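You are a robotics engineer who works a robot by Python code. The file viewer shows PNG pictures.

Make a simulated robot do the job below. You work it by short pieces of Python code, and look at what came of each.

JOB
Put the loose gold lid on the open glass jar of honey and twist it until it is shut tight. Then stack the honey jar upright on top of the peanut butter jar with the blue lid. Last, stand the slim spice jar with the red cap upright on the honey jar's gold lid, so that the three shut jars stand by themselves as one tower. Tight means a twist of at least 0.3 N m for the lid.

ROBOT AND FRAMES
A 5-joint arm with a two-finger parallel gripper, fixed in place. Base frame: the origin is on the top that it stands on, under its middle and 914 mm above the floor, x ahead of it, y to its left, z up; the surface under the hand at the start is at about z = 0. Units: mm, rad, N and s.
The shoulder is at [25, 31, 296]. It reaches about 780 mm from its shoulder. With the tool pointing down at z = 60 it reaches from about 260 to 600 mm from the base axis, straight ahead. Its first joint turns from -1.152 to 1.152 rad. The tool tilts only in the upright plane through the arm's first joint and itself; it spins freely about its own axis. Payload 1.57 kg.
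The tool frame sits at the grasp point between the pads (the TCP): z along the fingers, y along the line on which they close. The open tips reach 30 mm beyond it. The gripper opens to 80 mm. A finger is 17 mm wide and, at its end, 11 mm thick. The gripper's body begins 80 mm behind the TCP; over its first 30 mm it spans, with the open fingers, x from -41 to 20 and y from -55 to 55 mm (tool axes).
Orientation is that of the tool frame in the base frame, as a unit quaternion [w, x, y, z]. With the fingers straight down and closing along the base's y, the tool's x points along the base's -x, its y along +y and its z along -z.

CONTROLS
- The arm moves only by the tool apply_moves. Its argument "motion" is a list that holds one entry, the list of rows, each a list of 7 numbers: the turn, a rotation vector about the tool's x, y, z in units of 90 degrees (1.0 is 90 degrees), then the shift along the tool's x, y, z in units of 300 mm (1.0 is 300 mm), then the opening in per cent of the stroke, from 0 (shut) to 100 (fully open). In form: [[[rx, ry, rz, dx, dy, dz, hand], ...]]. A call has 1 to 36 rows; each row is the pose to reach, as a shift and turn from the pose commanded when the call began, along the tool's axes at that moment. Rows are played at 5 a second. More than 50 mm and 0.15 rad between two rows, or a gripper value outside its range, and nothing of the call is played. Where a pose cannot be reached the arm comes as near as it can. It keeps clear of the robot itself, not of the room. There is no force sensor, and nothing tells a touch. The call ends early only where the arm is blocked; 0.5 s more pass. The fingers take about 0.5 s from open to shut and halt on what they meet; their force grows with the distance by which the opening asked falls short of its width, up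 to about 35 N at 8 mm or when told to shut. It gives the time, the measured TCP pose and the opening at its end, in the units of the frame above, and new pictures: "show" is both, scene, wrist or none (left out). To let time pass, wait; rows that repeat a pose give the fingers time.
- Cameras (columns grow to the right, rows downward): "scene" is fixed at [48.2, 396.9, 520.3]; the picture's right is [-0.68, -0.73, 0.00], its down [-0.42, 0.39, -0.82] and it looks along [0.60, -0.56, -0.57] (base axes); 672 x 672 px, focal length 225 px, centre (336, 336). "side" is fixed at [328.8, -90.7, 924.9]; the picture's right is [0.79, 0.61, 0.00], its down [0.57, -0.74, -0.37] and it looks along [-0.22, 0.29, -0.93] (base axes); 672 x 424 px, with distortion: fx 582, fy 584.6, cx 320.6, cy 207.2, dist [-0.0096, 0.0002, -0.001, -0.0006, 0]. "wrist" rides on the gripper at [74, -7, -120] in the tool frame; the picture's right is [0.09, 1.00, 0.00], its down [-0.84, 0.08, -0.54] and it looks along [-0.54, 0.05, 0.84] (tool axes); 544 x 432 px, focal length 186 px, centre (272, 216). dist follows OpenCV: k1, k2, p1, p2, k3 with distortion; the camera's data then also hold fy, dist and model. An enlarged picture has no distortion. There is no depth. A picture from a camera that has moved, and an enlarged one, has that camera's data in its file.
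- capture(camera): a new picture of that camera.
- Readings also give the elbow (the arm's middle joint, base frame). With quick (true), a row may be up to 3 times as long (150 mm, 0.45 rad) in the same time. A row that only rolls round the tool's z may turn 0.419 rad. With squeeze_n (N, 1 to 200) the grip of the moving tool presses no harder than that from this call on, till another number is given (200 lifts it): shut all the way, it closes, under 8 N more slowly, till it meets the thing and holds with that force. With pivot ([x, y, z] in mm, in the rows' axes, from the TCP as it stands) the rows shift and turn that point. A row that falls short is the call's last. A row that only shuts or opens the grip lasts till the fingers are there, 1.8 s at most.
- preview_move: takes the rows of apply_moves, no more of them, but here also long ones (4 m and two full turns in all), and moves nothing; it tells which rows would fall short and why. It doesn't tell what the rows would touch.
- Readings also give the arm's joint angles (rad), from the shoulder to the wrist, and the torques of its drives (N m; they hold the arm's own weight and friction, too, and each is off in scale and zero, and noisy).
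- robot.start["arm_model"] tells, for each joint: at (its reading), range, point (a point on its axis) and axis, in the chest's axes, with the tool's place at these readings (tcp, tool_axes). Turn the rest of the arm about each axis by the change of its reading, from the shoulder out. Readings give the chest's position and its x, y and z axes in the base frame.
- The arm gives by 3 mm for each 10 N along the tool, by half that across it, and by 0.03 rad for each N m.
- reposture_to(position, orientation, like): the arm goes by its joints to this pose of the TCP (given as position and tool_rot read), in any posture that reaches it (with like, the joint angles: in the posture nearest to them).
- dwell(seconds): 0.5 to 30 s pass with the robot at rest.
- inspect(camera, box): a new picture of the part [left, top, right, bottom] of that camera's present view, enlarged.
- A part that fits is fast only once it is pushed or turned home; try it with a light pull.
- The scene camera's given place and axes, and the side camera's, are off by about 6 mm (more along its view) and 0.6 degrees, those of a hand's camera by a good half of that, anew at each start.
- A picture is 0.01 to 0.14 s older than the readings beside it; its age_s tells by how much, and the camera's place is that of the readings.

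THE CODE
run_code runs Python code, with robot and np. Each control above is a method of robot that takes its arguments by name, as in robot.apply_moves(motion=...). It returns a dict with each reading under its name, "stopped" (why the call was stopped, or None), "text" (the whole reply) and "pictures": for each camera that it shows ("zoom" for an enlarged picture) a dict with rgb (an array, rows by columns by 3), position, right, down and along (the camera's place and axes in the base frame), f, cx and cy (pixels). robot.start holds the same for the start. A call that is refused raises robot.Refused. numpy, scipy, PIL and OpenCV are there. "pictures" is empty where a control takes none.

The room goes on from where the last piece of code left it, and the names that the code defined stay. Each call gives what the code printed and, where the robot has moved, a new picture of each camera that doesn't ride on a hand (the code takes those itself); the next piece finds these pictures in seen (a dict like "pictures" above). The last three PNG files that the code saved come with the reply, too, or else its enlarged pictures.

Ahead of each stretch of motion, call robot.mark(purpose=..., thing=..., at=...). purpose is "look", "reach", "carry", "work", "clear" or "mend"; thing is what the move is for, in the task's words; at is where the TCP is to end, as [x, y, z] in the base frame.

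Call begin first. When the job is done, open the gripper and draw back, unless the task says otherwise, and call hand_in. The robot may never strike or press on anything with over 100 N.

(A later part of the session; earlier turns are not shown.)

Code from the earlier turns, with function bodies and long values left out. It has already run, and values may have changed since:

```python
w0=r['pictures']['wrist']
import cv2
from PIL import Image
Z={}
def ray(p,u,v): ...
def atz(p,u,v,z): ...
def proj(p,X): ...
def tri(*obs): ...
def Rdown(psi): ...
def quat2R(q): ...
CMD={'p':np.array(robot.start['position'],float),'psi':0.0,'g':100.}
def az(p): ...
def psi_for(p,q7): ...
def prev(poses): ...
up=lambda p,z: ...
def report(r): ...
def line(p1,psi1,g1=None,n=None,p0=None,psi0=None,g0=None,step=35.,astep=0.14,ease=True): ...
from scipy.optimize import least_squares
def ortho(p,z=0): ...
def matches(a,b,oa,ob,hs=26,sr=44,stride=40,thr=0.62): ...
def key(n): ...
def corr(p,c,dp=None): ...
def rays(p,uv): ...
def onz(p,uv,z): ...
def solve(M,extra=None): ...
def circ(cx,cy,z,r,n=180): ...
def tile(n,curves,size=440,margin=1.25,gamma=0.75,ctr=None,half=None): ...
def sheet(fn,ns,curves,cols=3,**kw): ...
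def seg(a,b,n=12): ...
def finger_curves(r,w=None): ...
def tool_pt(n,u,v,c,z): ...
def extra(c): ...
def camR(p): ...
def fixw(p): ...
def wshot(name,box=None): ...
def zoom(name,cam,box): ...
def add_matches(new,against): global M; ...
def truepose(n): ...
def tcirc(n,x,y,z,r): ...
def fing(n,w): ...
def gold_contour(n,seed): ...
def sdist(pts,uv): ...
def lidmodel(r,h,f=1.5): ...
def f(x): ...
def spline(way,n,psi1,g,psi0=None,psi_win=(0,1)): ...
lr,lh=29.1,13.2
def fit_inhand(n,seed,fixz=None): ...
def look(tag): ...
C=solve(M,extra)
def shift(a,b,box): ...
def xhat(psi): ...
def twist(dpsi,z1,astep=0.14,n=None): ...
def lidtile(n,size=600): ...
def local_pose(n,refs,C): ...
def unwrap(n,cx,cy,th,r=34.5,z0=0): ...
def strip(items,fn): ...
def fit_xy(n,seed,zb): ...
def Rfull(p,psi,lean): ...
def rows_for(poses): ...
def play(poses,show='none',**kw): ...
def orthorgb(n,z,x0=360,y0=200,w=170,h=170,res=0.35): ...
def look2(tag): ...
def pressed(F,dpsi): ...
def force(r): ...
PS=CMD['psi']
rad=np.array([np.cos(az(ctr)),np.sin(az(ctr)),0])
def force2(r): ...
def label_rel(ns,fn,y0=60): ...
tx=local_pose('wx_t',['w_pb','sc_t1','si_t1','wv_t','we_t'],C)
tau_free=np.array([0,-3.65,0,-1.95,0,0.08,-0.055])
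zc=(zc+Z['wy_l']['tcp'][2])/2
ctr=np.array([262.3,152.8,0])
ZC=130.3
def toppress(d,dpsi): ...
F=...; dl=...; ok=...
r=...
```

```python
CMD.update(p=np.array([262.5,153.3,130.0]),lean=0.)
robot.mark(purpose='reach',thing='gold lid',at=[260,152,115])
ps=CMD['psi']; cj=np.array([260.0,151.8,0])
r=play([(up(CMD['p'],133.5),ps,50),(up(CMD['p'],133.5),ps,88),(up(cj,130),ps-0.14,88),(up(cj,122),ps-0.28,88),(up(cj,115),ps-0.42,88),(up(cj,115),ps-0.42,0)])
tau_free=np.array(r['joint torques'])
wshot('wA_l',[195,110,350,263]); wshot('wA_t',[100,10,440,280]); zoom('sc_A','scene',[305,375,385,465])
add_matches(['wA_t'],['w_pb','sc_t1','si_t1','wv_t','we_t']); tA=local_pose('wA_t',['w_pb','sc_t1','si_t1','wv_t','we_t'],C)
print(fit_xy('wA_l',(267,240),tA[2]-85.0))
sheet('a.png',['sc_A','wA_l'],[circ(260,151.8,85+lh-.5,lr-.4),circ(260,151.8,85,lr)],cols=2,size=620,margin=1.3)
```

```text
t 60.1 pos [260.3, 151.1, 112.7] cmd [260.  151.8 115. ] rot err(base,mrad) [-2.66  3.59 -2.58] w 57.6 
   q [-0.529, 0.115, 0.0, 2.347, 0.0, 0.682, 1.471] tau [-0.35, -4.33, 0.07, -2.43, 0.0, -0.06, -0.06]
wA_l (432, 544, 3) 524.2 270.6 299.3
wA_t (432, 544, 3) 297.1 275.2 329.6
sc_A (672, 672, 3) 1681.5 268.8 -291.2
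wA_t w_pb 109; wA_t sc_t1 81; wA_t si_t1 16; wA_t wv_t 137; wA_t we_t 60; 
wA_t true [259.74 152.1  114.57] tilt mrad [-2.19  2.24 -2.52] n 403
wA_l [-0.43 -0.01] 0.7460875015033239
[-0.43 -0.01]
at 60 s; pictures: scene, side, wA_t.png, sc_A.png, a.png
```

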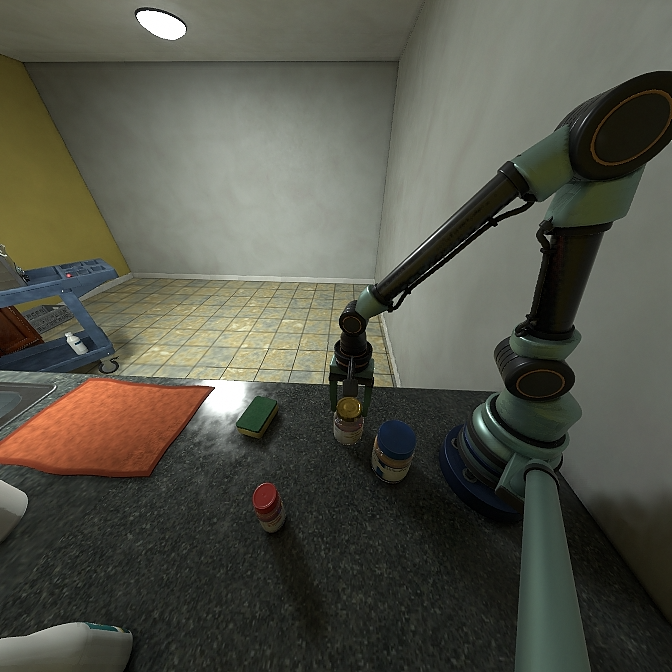

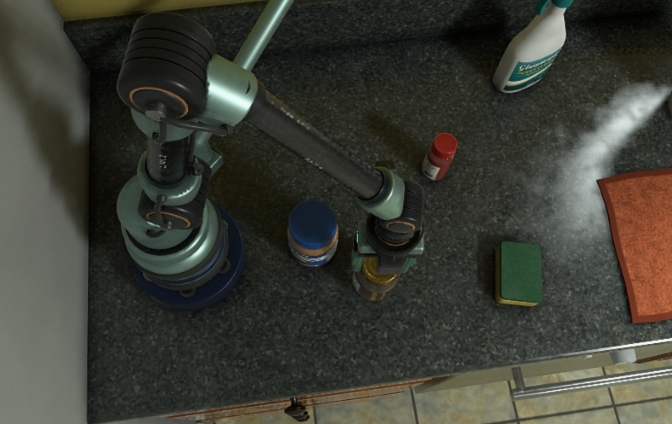

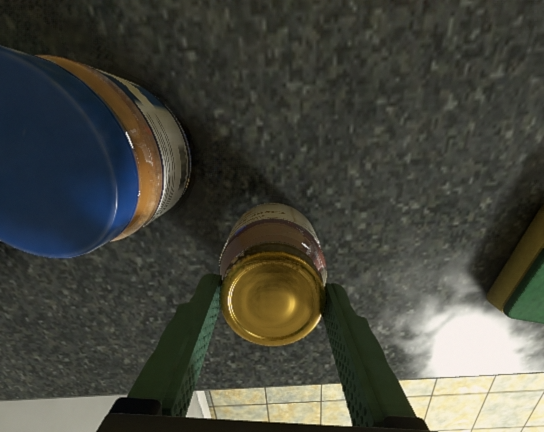

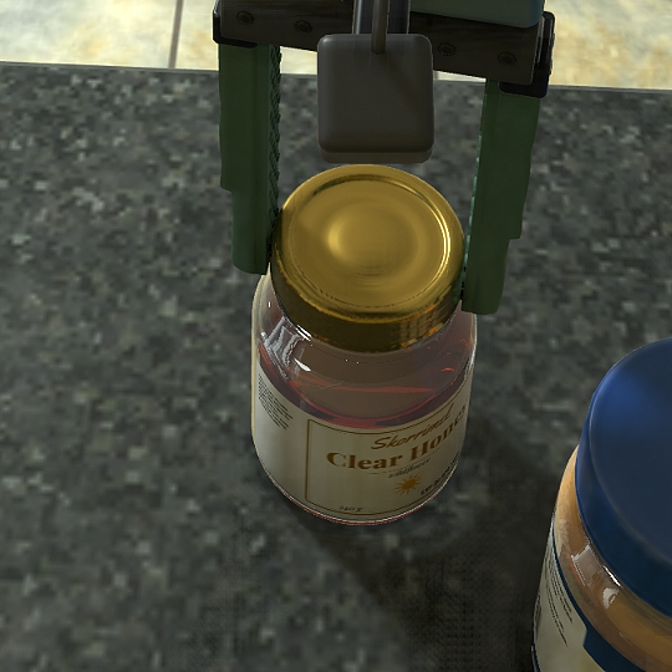

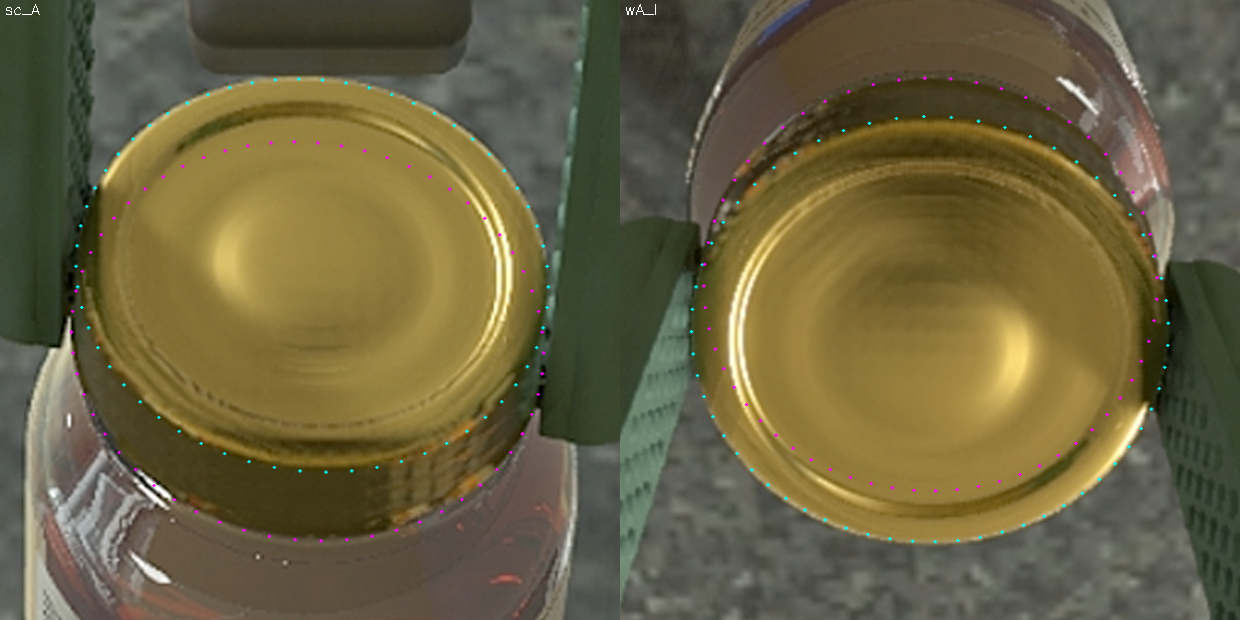

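```python
robot.mark(purpose='work',thing='gold lid',at=[260,152,113])
ctr=up(CMD['p'],0); PS=CMD['psi']; rad=np.array([np.cos(az(ctr)),np.sin(az(ctr)),0]); ZC=114.7
def sp(d,dpsi): return (up(ctr-0.34*d*rad,ZC-d),PS+dpsi,0,0.00115*d)
r=play([sp(d,0) for d in (5,10,13.2,14.6)]); print(force2(r))
wshot('wB_l',[195,110,350,263])
if r['stopped'] is None:
    r=play([sp(14.6,0.41)]); D=0.41; print(force2(r))
wshot('wC_l',[195,110,350,263]); print(Z['wB_l']['tcp'],Z['wC_l']['tcp'])
label_rel(['wA_l','wB_l','wC_l'],'c.png',y0=70)
```

```text
t 61.0 pos [260.0, 150.9, 112.3] cmd [255.71 149.3  100.1 ] rot err(base,mrad) [-2.66  3.59 -4.36] w 57.6 
   q [-0.529, 0.115, 0.0, 2.349, 0.0, 0.681, 1.471] tau [-1.97, 6.02, 0.08, 4.47, 0.02, 0.0, -0.04]
(np.float64(39.353612167300376), np.float64(32.62607741921769))
wB_l (432, 544, 3) 524.2 270.6 299.3
t 61.7 pos [259.8, 152.1, 113.1] cmd [255.71 149.3  100.1 ] rot err(base,mrad) [-3.43  5.31 12.93] w 57.6 
   q [-0.529, 0.119, 0.0, 2.347, 0.0, 0.682, 1.866] tau [0.25, 6.43, 0.11, 4.47, 0.0, 0.06, 0.23]
(np.float64(40.91254752851711), np.float64(32.62607741921769))
wC_l (432, 544, 3) 524.2 270.6 299.3
[259.7 150.9 114.1] [259.5 150.9 114.2]
at 62 s; pictures: scene, side, wB_l.png, wC_l.png, c.png
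```

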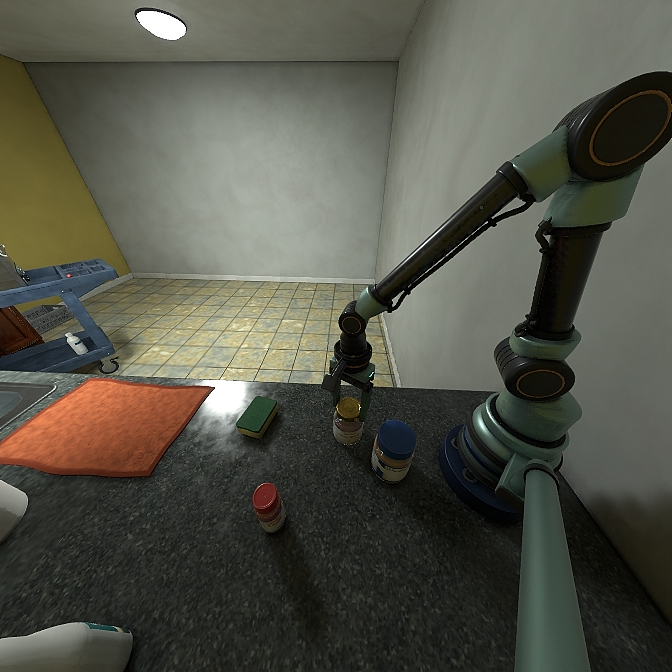

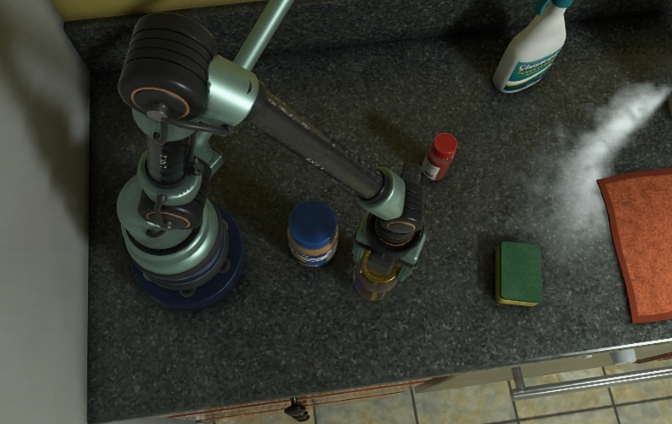

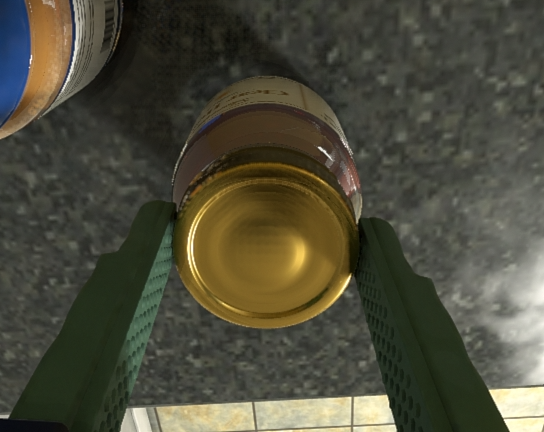

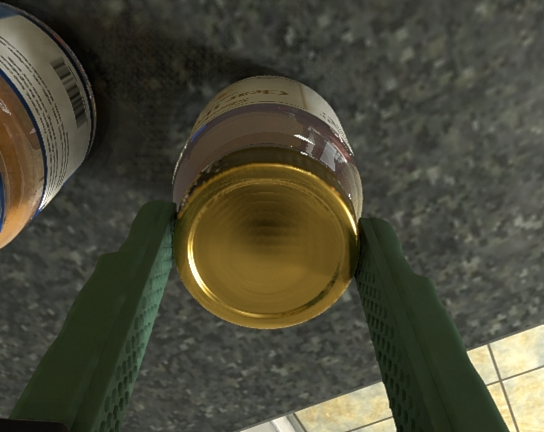

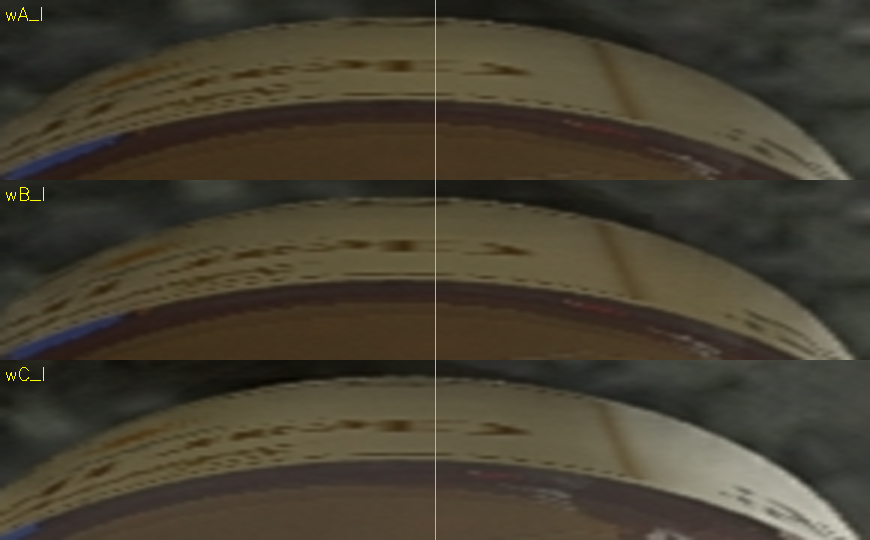

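```python
px,py,pz=144.2,138.2,109.3
sheet('a.png',['pb_side','pb_scene','w_pb','wa_pb','wv_t','wA_t'],[circ(px,py,pz-0.5,34.3),circ(px,py,pz-17,35),circ(px,py,5,38)],margin=1.1)
sx,sy,sz=229.2,373.2,101.8
sheet('b.png',['sp_side','sp_scene','w_pb','wa_sp','wb_sp','si_t2'],[circ(sx,sy,sz-0.5,17.5),circ(sx,sy,sz-19,18.5),circ(sx,sy,3,21),circ(sx,sy,70,21)],margin=1.1)
```

```text
at 62 s; pictures: a.png, b.png
```

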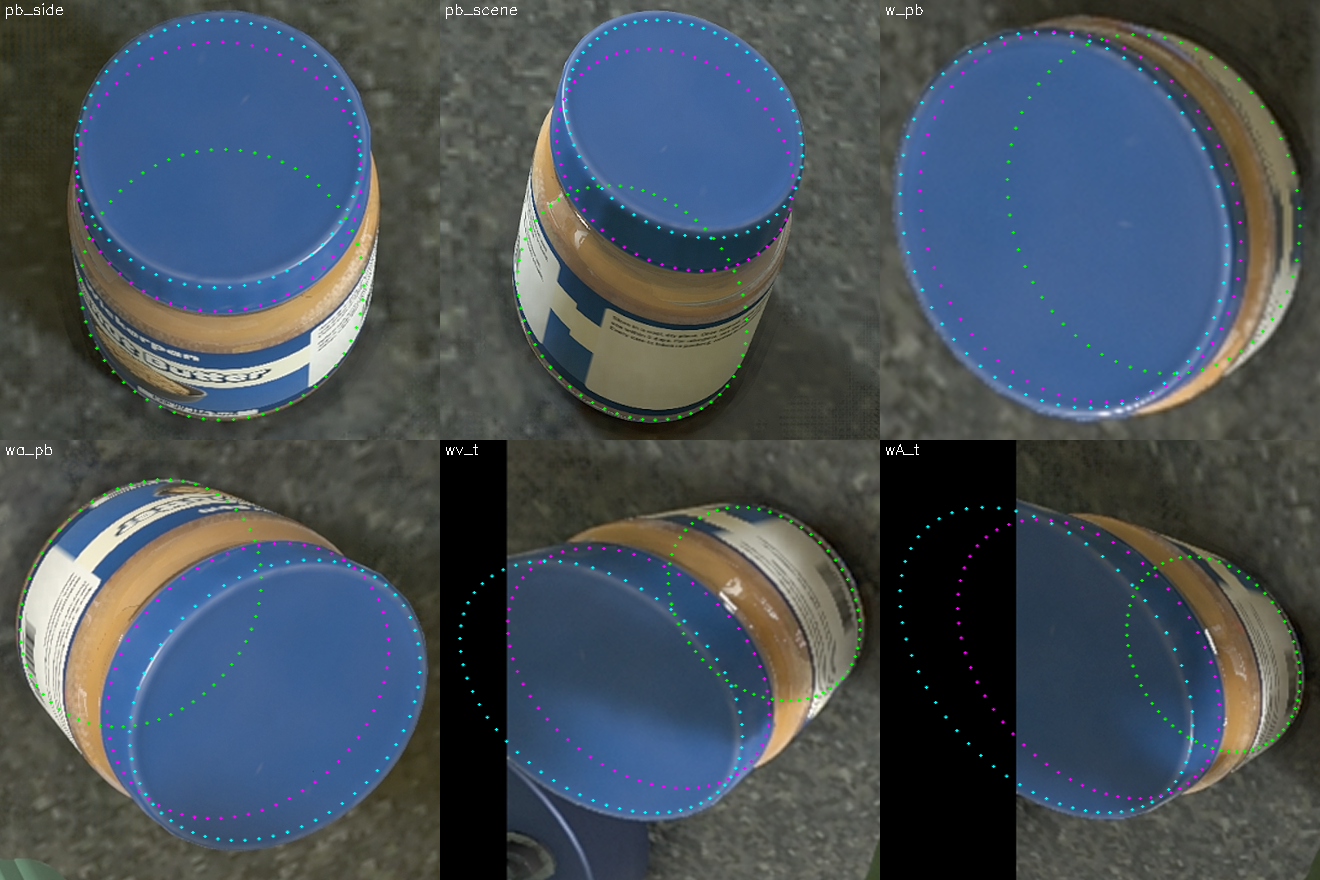

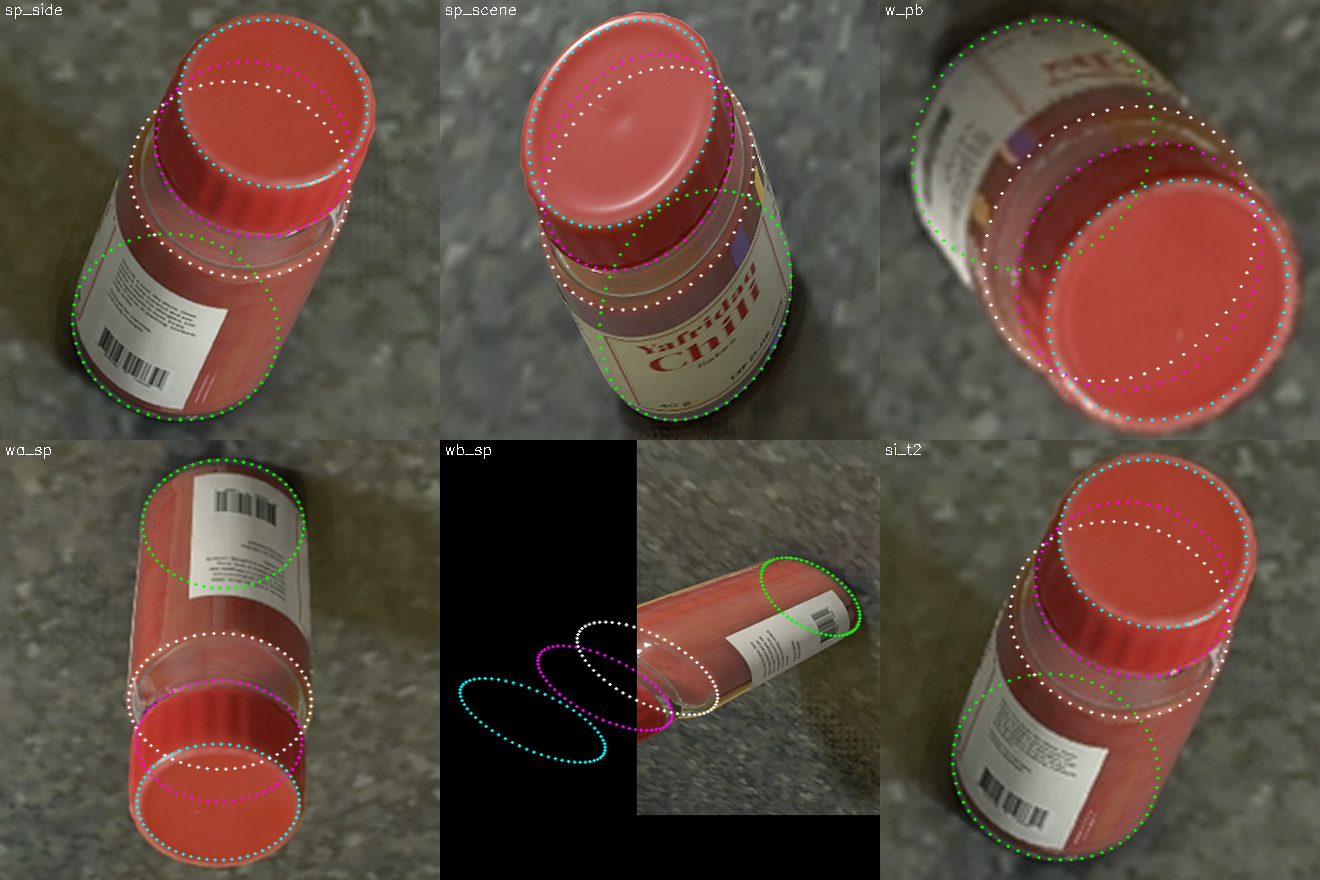

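```python
robot.mark(purpose='carry',thing='honey jar',at=[144,138,225])
psi=CMD['psi']; p0=up(ctr,115.5); P=np.array([144.2,138.2,0])
path=spline([p0,up(p0,200),up(p0*0.95+P*0.05,255),up(p0*0.2+P*0.8,255),up(P,250),up(P,231.5)],13,psi,0,psi0=psi)
for p,_,_ in path: print(p,'gap',round(np.linalg.norm(p[:2]-P[:2])-72.5),'bottom over lid',round(p[2]-114.1-110.8))
print(robot.preview_move(motion=[rows_for([sp(7,D),(p0,psi,0,0.)]+path+[(up(P,221),psi,0)])])['text'])
r=play([sp(7,D),(p0,psi,0,0.)]+path)
wshot('wD_l',[195,110,350,263]); wshot('wD_t',[100,10,440,280]); zoom('sc_D','scene',[345,370,465,490]); zoom('si_D','side',[245,160,385,280])
for n,f_ in zip(['wD_l','sc_D','si_D'],'abc'): Image.fromarray(Z[n]['rgb']).save(f_+'.png')
```

```text
[259.99 151.8  123.1 ] gap 44 bottom over lid -102
[259.9  151.79 139.38] gap 44 bottom over lid -86
[259.54 151.75 161.08] gap 44 bottom over lid -64
[258.65 151.64 182.77] gap 43 bottom over lid -42
[256.64 151.41 204.37] gap 41 bottom over lid -21
[251.74 150.83 225.46] gap 36 bottom over lid 1
[239.27 149.37 242.79] gap 23 bottom over lid 18
[219.64 147.06 251.41] gap 3 bottom over lid 27
[198.29 144.55 254.12] gap -18 bottom over lid 29
[176.74 142.02 253.79] gap -40 bottom over lid 29
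[155.51 139.53 250.5 ] gap -61 bottom over lid 26
[145.03 138.3  239.03] gap -72 bottom over lid 14
[144.2 138.2 231.5] gap -72 bottom over lid 7
every row is in reach
t 65.0 pos [141.9, 136.6, 229.5] cmd [144.2 138.2 231.5] rot err(base,mrad) [-3.12  2.5  -2.68] w 57.6 
   q [-0.764, -0.646, 0.0, 2.531, 0.0, 1.26, 2.115] tau [-0.01, -1.19, 0.03, -4.45, 0.01, 0.05, -0.07]
wD_l (432, 544, 3) 524.2 270.6 299.3
wD_t (432, 544, 3) 297.1 275.2 329.6
sc_D (672, 672, 3) 1261.1 -50.4 -190.4
si_D (422, 672, 3) 2057.2 355.6 165.8
at 65 s; pictures: scene, side, a.png, b.png, c.png
```

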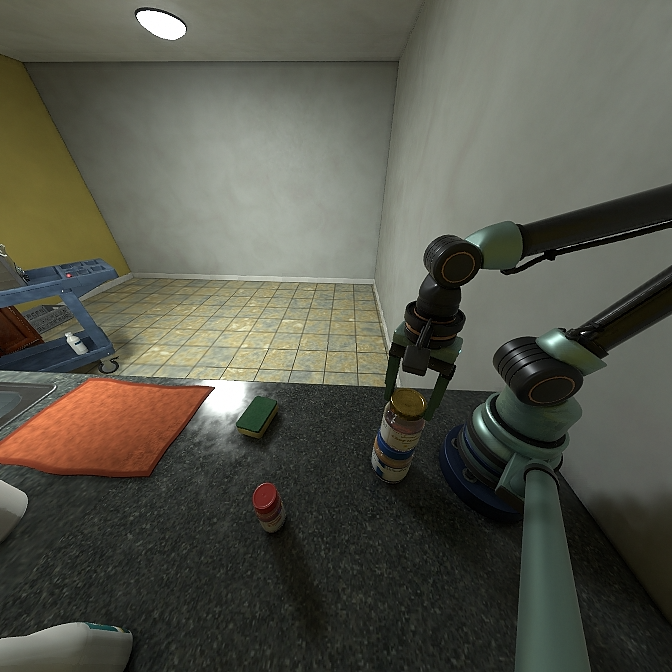

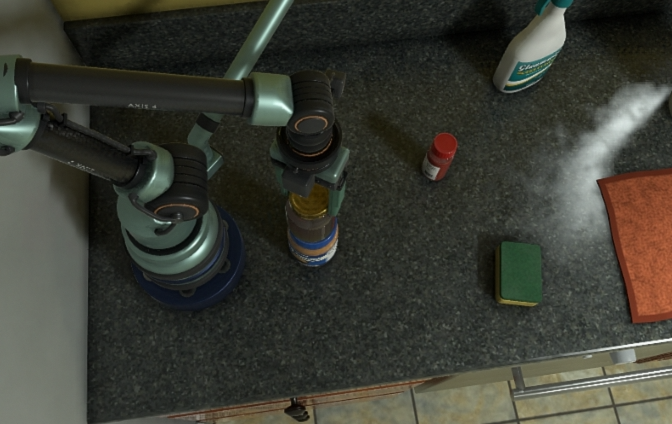

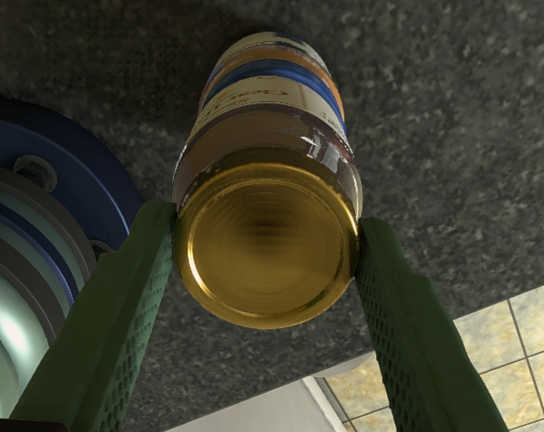

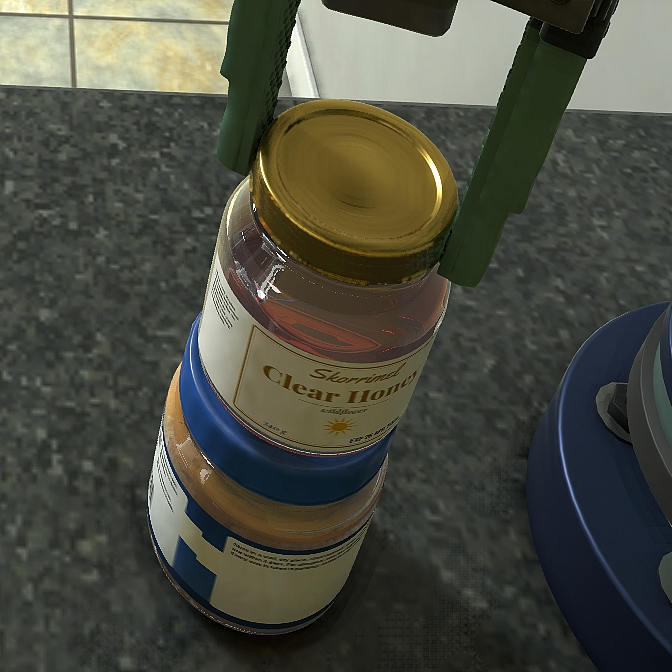

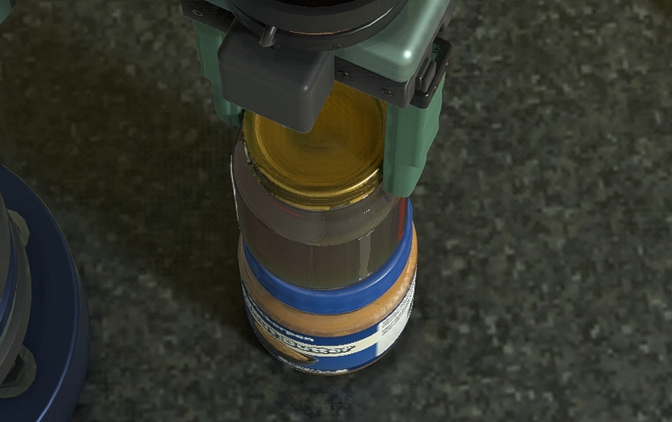

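```python
add_matches(['wD_t'],['w_pb','sc_t1','si_t1','wv_t','wa_pb','pb_side']); tD=local_pose('wD_t',['w_pb','sc_t1','si_t1','wv_t','wa_pb','pb_side'],C)
print(Z['wD_t']['tcp'])
def honey_curves(x,y,zb): return [circ(x,y,zb+85+lh-.5,lr-.4),circ(x,y,zb+5,34.3),circ(x,y,zb+62,34.3)]
sheet('a.png',['sc_D','si_D','wD_l'],honey_curves(141.8,136.5,115.8)+[circ(144.2,138.2,110,35.3),circ(144.2,138.2,92.5,35.5)],cols=3,size=520,margin=1.08)
```

```text
wD_t w_pb 187; wD_t sc_t1 151; wD_t si_t1 28; wD_t wv_t 164; wD_t wa_pb 9; wD_t pb_side 21; 
wD_t true [143.49 137.96 230.53] tilt mrad [-2.14  1.75 -0.26] n 560
[142.8 136.9 230.6]
at 65 s; pictures: a.png
```

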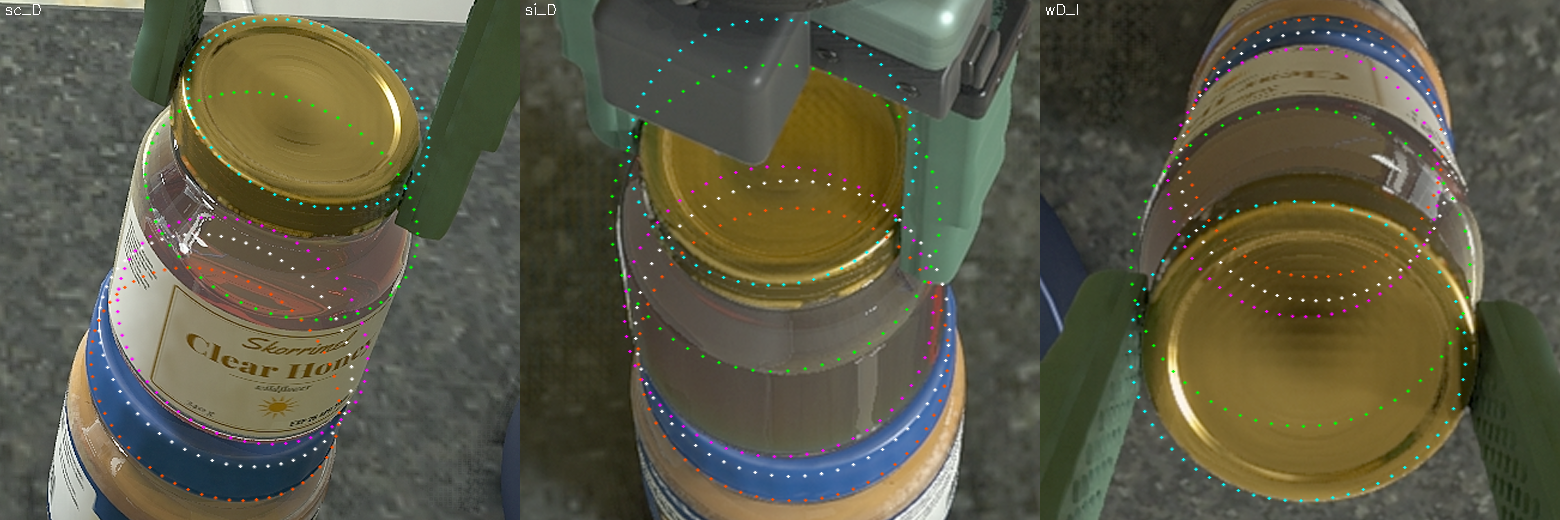

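```python
pp=CMD['p']+[1.0,0.7,0]
r=play([(up(pp,z),CMD['psi'],0) for z in (228.5,226,224.3)])
wshot('wE_l',[195,110,350,263]); wshot('wE_t',[100,10,440,280]); zoom('sc_E','scene',[345,370,465,490]); zoom('si_E','side',[245,160,385,280])
add_matches(['wE_t'],['w_pb','sc_t1','si_t1','wv_t','wD_t']); tE=local_pose('wE_t',['w_pb','sc_t1','si_t1','wv_t','wD_t'],C)
sheet('a.png',['sc_E','si_E','wE_l'],honey_curves(144.2,138.2,110.8)+[circ(144.2,138.2,110,35.3),circ(144.2,138.2,92.5,35.5)],cols=3,size=520,margin=1.08)
```

```text
t 65.9 pos [144.7, 138.3, 226.8] cmd [145.2 138.9 224.3] rot err(base,mrad) [-4.68  3.75 -2.68] w 57.6 
   q [-0.764, -0.628, 0.0, 2.534, 0.0, 1.241, 2.114] tau [-0.35, 0.57, 0.11, -2.45, 0.01, -0.44, -0.07]
wE_l (432, 544, 3) 524.2 270.6 299.3
wE_t (432, 544, 3) 297.1 275.2 329.6
sc_E (672, 672, 3) 1261.1 -50.4 -190.4
si_E (422, 672, 3) 2057.2 355.6 165.8
wE_t w_pb 186; wE_t sc_t1 149; wE_t si_t1 28; wE_t wv_t 164; wE_t wD_t 311; 
wE_t true [144.8  139.25 226.95] tilt mrad [-3.62  2.68 -0.33] n 838
at 66 s; pictures: scene, side, sc_E.png, si_E.png, a.png
```

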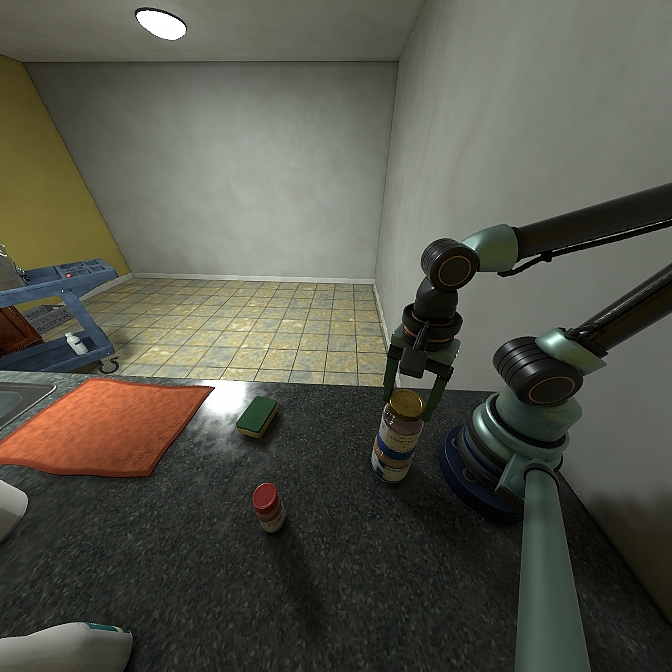

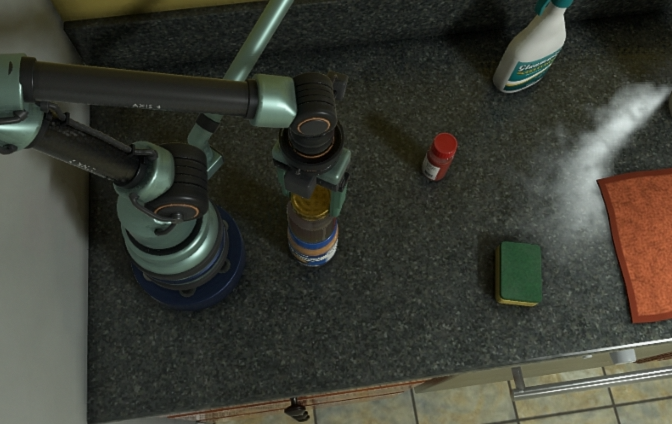

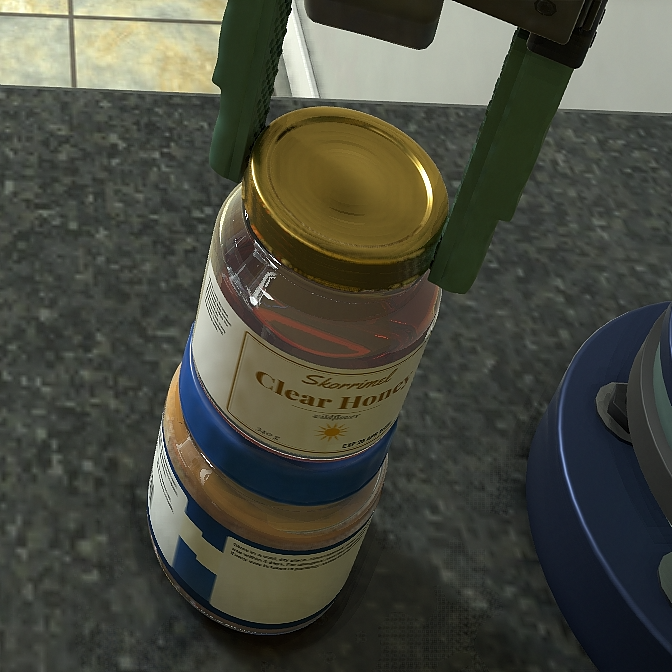

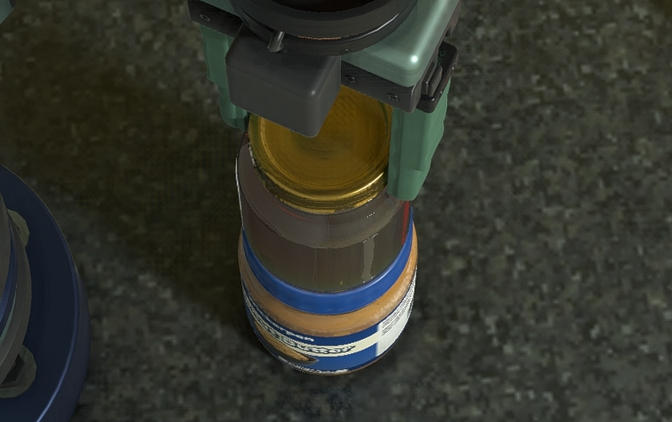

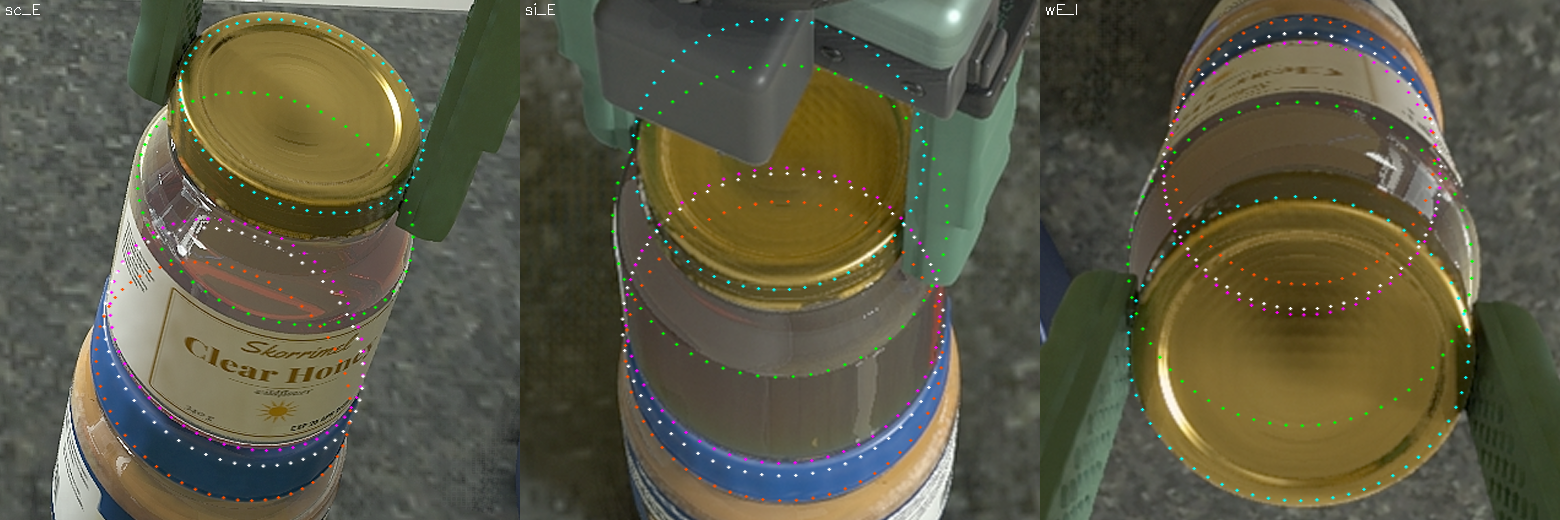

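```python
q=corr(Z['side0'],C); w=dict(w0); w.update(cam='wrist',tcp=Z['w_hl']['tcp'],R=Z['w_hl']['R']); w=corr(w,C)
print('bottle foot',atz(q,512,86,0),atz(q,496,80,0),atz(w,392,160,0))
for u,v in [(420,175),(465,195),(497,213),(480,190)]: print([atz(w,u,v,z).round() for z in (80,160,240)])
print(tri((w,448,190),(q,553,5)))
```

```text
bottle foot [250.94 604.91   0.  ] [220.69 598.11   0.  ] [246.47 605.08   0.  ]
[array([260., 642.,  80.]), array([235., 572., 160.]), array([211., 503., 240.])]
[array([305., 798.,  80.]), array([273., 702., 160.]), array([241., 605., 240.])]
[array([354., 932.,  80.]), array([313., 813., 160.]), array([273., 693., 240.])]
[array([287., 829.,  80.]), array([258., 728., 160.]), array([229., 626., 240.])]
(array([245.87, 605.18, 209.6 ]), [np.float64(2.8363351636384806), np.float64(2.8363351636384135)])
at 66 s; pictures: none, as the robot has not moved
```

```python
robot.mark(purpose='clear',thing='honey jar',at=[145,139,255])
psi=CMD['psi']; p0=up(CMD['p'],226.5)
r=play([(p0,psi,0),(p0,psi,100)])
robot.mark(purpose='reach',thing='spice jar with the red cap',at=[229,373,72])
S=np.array([229.3,373.2,0])
path=spline([p0,up(p0,268),up(p0*0.9+S*0.1,280),up(p0*0.25+S*0.75,245),up(S,200),up(S,150),up(S,72)],14,psi,100,psi0=psi)
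for p,_,_ in path: print(p,'from tower',round(np.linalg.norm(p[:2]-P[:2])),'from spice',round(np.linalg.norm(p[:2]-S[:2])),'tips',round(p[2]-32))
r=play(path)
wshot('wF_l',[185,120,360,320]); wshot('wF_t',[100,10,440,280]); zoom('sc_F','scene',[215,440,325,550]); zoom('sc_F2','scene',[345,370,465,490])
add_matches(['wF_t'],['w_pb','sc_t2','si_t2','wb_sp','wa_sp']); tF=local_pose('wF_t',['w_pb','sc_t2','si_t2','wb_sp','wa_sp'],C)
sheet('a.png',['sc_F','wF_l'],[circ(229.3,373.2,102,18.3),circ(229.3,373.2,3,21)]+fing('wF_l',80),cols=2,size=600,margin=1.1)
Image.fromarray(Z['sc_F2']['rgb']).save('b.png')
```

```text
t 66.6 pos [145.9, 138.3, 226.1] cmd [145.2 138.9 226.5] rot err(base,mrad) [-4.68  3.75 -2.68] w 79.7 
   q [-0.764, -0.62, 0.0, 2.532, 0.0, 1.236, 2.115] tau [-0.47, -1.27, 0.13, -2.88, 0.0, -0.03, -0.04]
[145.34 139.3  238.43] from tower 2 from spice 249 tips 206
[147.79 146.12 262.59] from tower 9 from spice 241 tips 231
[158.43 175.75 271.61] from tower 40 from spice 210 tips 240
[169.87 207.62 267.63] from tower 74 from spice 176 tips 236
[181.18 239.13 261.15] from tower 107 from spice 142 tips 229
[192.36 270.27 252.91] from tower 141 from spice 109 tips 221
[203.34 300.87 242.62] from tower 173 from spice 77 tips 211
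[213.85 330.15 228.73] from tower 204 from spice 46 tips 197
[222.87 355.28 207.8 ] from tower 231 from spice 19 tips 176
[227.88 369.25 177.5 ] from tower 246 from spice 4 tips 145
[229.07 372.56 143.61] from tower 249 from spice 1 tips 112
[229.28 373.14 109.52] from tower 250 from spice 0 tips 78
[229.3  373.2   83.94] from tower 250 from spice 0 tips 52
[229.3 373.2  72. ] from tower 250 from spice 0 tips 40
t 69.9 pos [228.4, 371.7, 71.8] cmd [229.3 373.2  72. ] rot err(base,mrad) [-4.68  3.75 -2.68] w 79.7 
   q [-1.018, 0.637, 0.0, 1.744, 0.0, 0.766, 2.368] tau [-0.75, -7.84, 0.05, -2.22, 0.0, -0.05, -0.04]
wF_l (432, 544, 3) 401.0 270.9 207.4
wF_t (432, 544, 3) 297.1 275.2 329.6
sc_F (672, 672, 3) 1375.8 739.2 -635.3
sc_F2 (672, 672, 3) 1261.1 -50.4 -190.4
wF_t w_pb 83; wF_t sc_t2 52; wF_t si_t2 56; wF_t wb_sp 39; wF_t wa_sp 30; 
wF_t true [230.47 371.75  71.77] tilt mrad [-6.06  3.37 -0.47] n 260
at 70 s; pictures: scene, side, sc_F2.png, a.png, b.png
```

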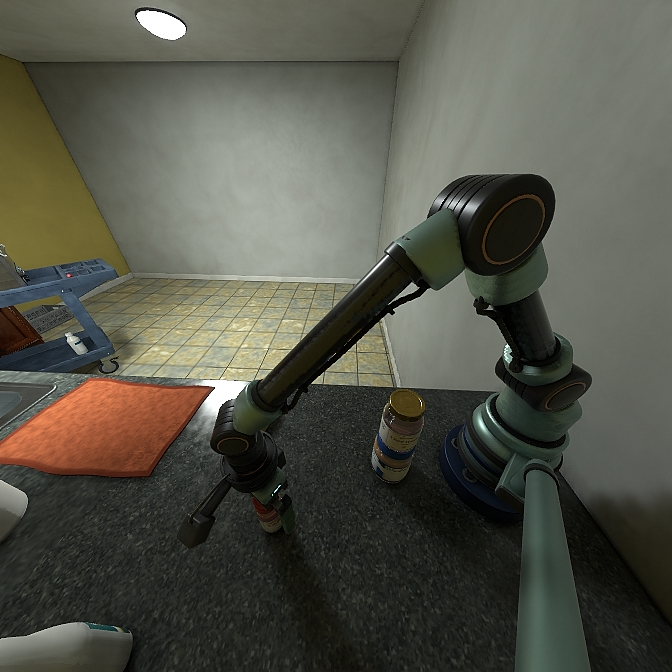

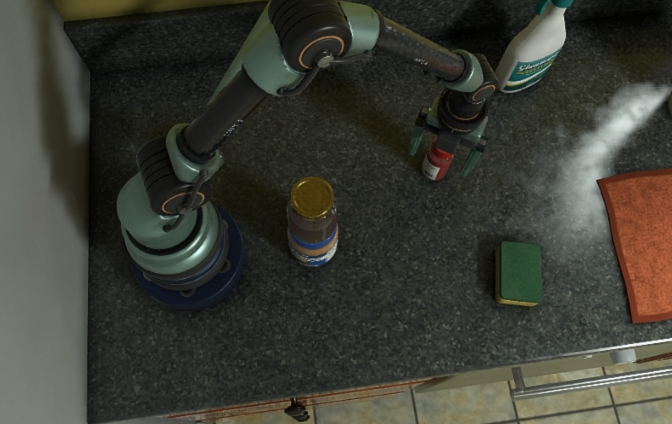

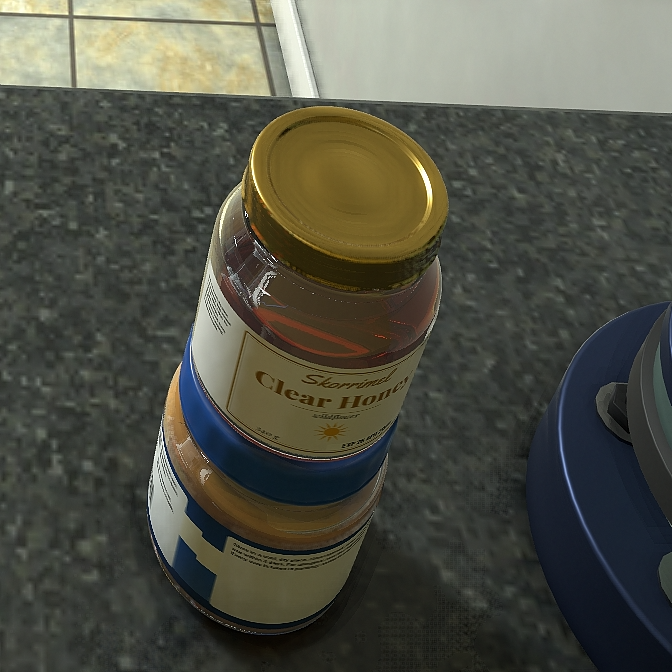

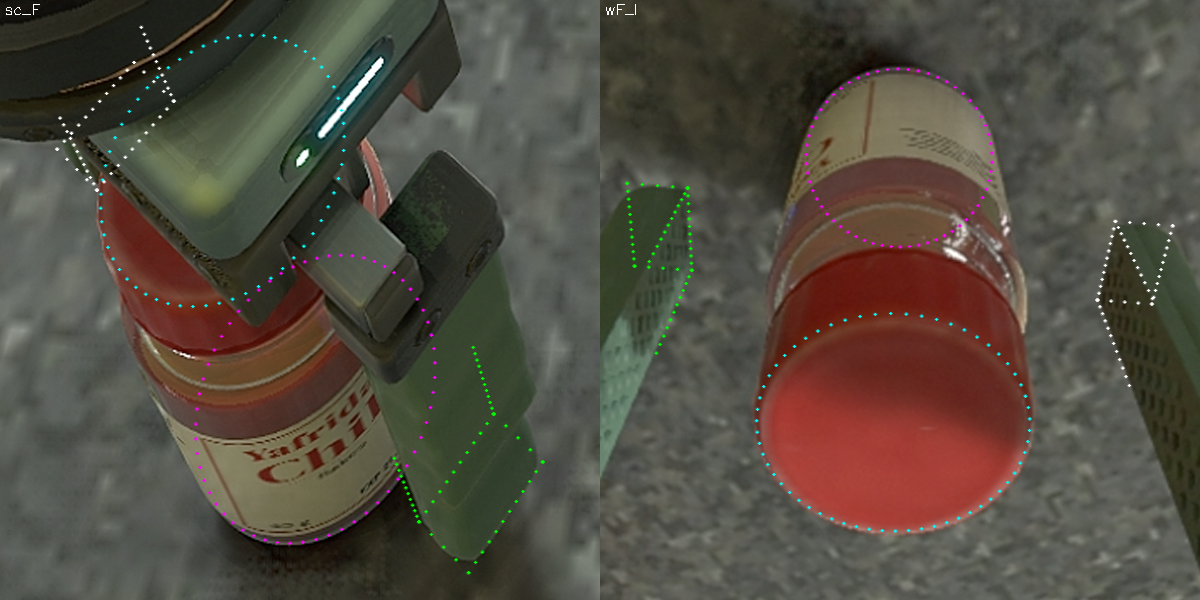

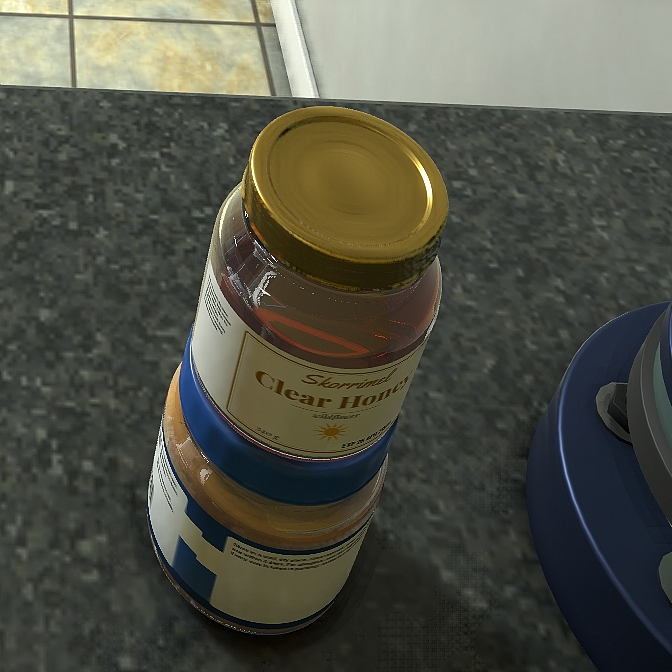

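```python
zoom('si_F2','side',[245,160,385,280])
HC={'sc_F2':gold_contour('sc_F2',(348,178)),'si_F2':gold_contour('si_F2',tuple(proj(corr(Z['si_F2'],C),[144.6,139,211])))}
def fh(x):
    X=lidmodel(lr,lh)+x; return np.concatenate([sdist(c,proj(corr(Z[n],C),X))*np.linalg.norm(Z[n]['position']-x)/Z[n]['f'] for n,c in HC.items()])
s=least_squares(fh,[144.6,139,197.5],loss='cauchy',f_scale=0.3); print('honey lid',s.x,np.median(abs(s.fun)))
HL=np.array([144.7,139.1,0])
assert np.linalg.norm(s.x[:2]-HL[:2])<2
HL[:2]=(HL[:2]+s.x[:2])/2
psi=CMD['psi']; pg=CMD['p']+[-1.0,1.4,0]
r=play([(pg,psi,70),(pg,psi,0)],squeeze_n=20)
assert 36<r['gripper_width']<45
robot.mark(purpose='carry',thing='spice jar with the red cap',at=[145,139,283])
T=HL+[0.4,-0.2,0]
path=spline([pg,up(pg,170),up(pg*0.85+T*0.15,305),up(pg*0.25+T*0.75,322),up(T,318),up(T,290)],15,psi,0,psi0=psi)
for p,_,_ in path: print(p,'gap',round(np.linalg.norm(p[:2]-P[:2])-56),'bottom over lid',round(p[2]-72-211))
r=play(path)
wshot('wG_l',[185,120,360,320]); wshot('wG_t',[100,10,440,280]); zoom('sc_G','scene',[350,330,490,470]); zoom('si_G','side',[245,130,385,260])
add_matches(['wG_t'],['w_pb','sc_t1','si_t1','wv_t','wD_t']); tG=local_pose('wG_t',['w_pb','sc_t1','si_t1','wv_t','wD_t'],C)
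def spice_curves(x,y,zb): return [circ(x,y,zb+102,18.3),circ(x,y,zb+3,21)]
sheet('a.png',['sc_G','si_G','wG_l'],spice_curves(tG[0],tG[1],tG[2]-71.8)+[circ(*HL[:2],210.4,28.7)],cols=3,size=520,margin=1.15)
```

```text
si_F2 (422, 672, 3) 2057.2 355.6 165.8
honey lid [145.07 138.96 197.92] 0.4752532411741456
t 71.9 pos [228.6, 374.3, 71.3] cmd [228.3 374.6  72. ] rot err(base,mrad) [-3.12  2.5  -2.68] w 42.0 
   q [-1.023, 0.641, 0.0, 1.737, 0.0, 0.77, 2.374] tau [-0.22, -7.61, -0.11, -2.28, -0.01, 0.02, -0.07]
[228.27 374.52  83.58] gap 195 bottom over lid -199
[227.99 373.73 108.37] gap 194 bottom over lid -175
[227.09 371.17 141.32] gap 191 bottom over lid -142
[225.44 366.47 174.01] gap 186 bottom over lid -109
[222.81 359.   206.11] gap 178 bottom over lid -77
[218.87 347.81 236.95] gap 167 bottom over lid -46
[213.18 331.66 265.17] gap 149 bottom over lid -18
[205.35 309.43 288.22] gap 126 bottom over lid 5
[195.74 282.12 304.02] gap 97 bottom over lid 21
[185.19 252.16 313.07] gap 65 bottom over lid 30
[174.3  221.23 317.26] gap 32 bottom over lid 34
[163.32 190.07 318.66] gap -1 bottom over lid 36
[152.42 159.1  315.5 ] gap -34 bottom over lid 32
[146.01 140.9  301.28] gap -53 bottom over lid 18
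[145.28 138.83 290.  ] gap -55 bottom over lid 7
t 75.3 pos [143.8, 138.4, 289.8] cmd [145.28 138.83 290.  ] rot err(base,mrad) [-4.68  3.75 -2.68] w 42.0 
   q [-0.764, -0.674, 0.0, 2.349, 0.0, 1.471, 2.115] tau [-0.87, -1.16, 0.02, -3.66, -0.02, 0.04, -0.03]
wG_l (432, 544, 3) 401.0 270.9 207.4
wG_t (432, 544, 3) 297.1 275.2 329.6
sc_G (672, 672, 3) 1080.9 -67.2 28.8
si_G (422, 672, 3) 1897.8 354.1 250.6
wG_t w_pb 220; wG_t sc_t1 155; wG_t si_t1 37; wG_t wv_t 183; wG_t wD_t 282; 
wG_t true [145.15 139.41 289.57] tilt mrad [-3.82  4.35 -0.01] n 877
at 75 s; pictures: scene, side, sc_G.png, si_G.png, a.png
```

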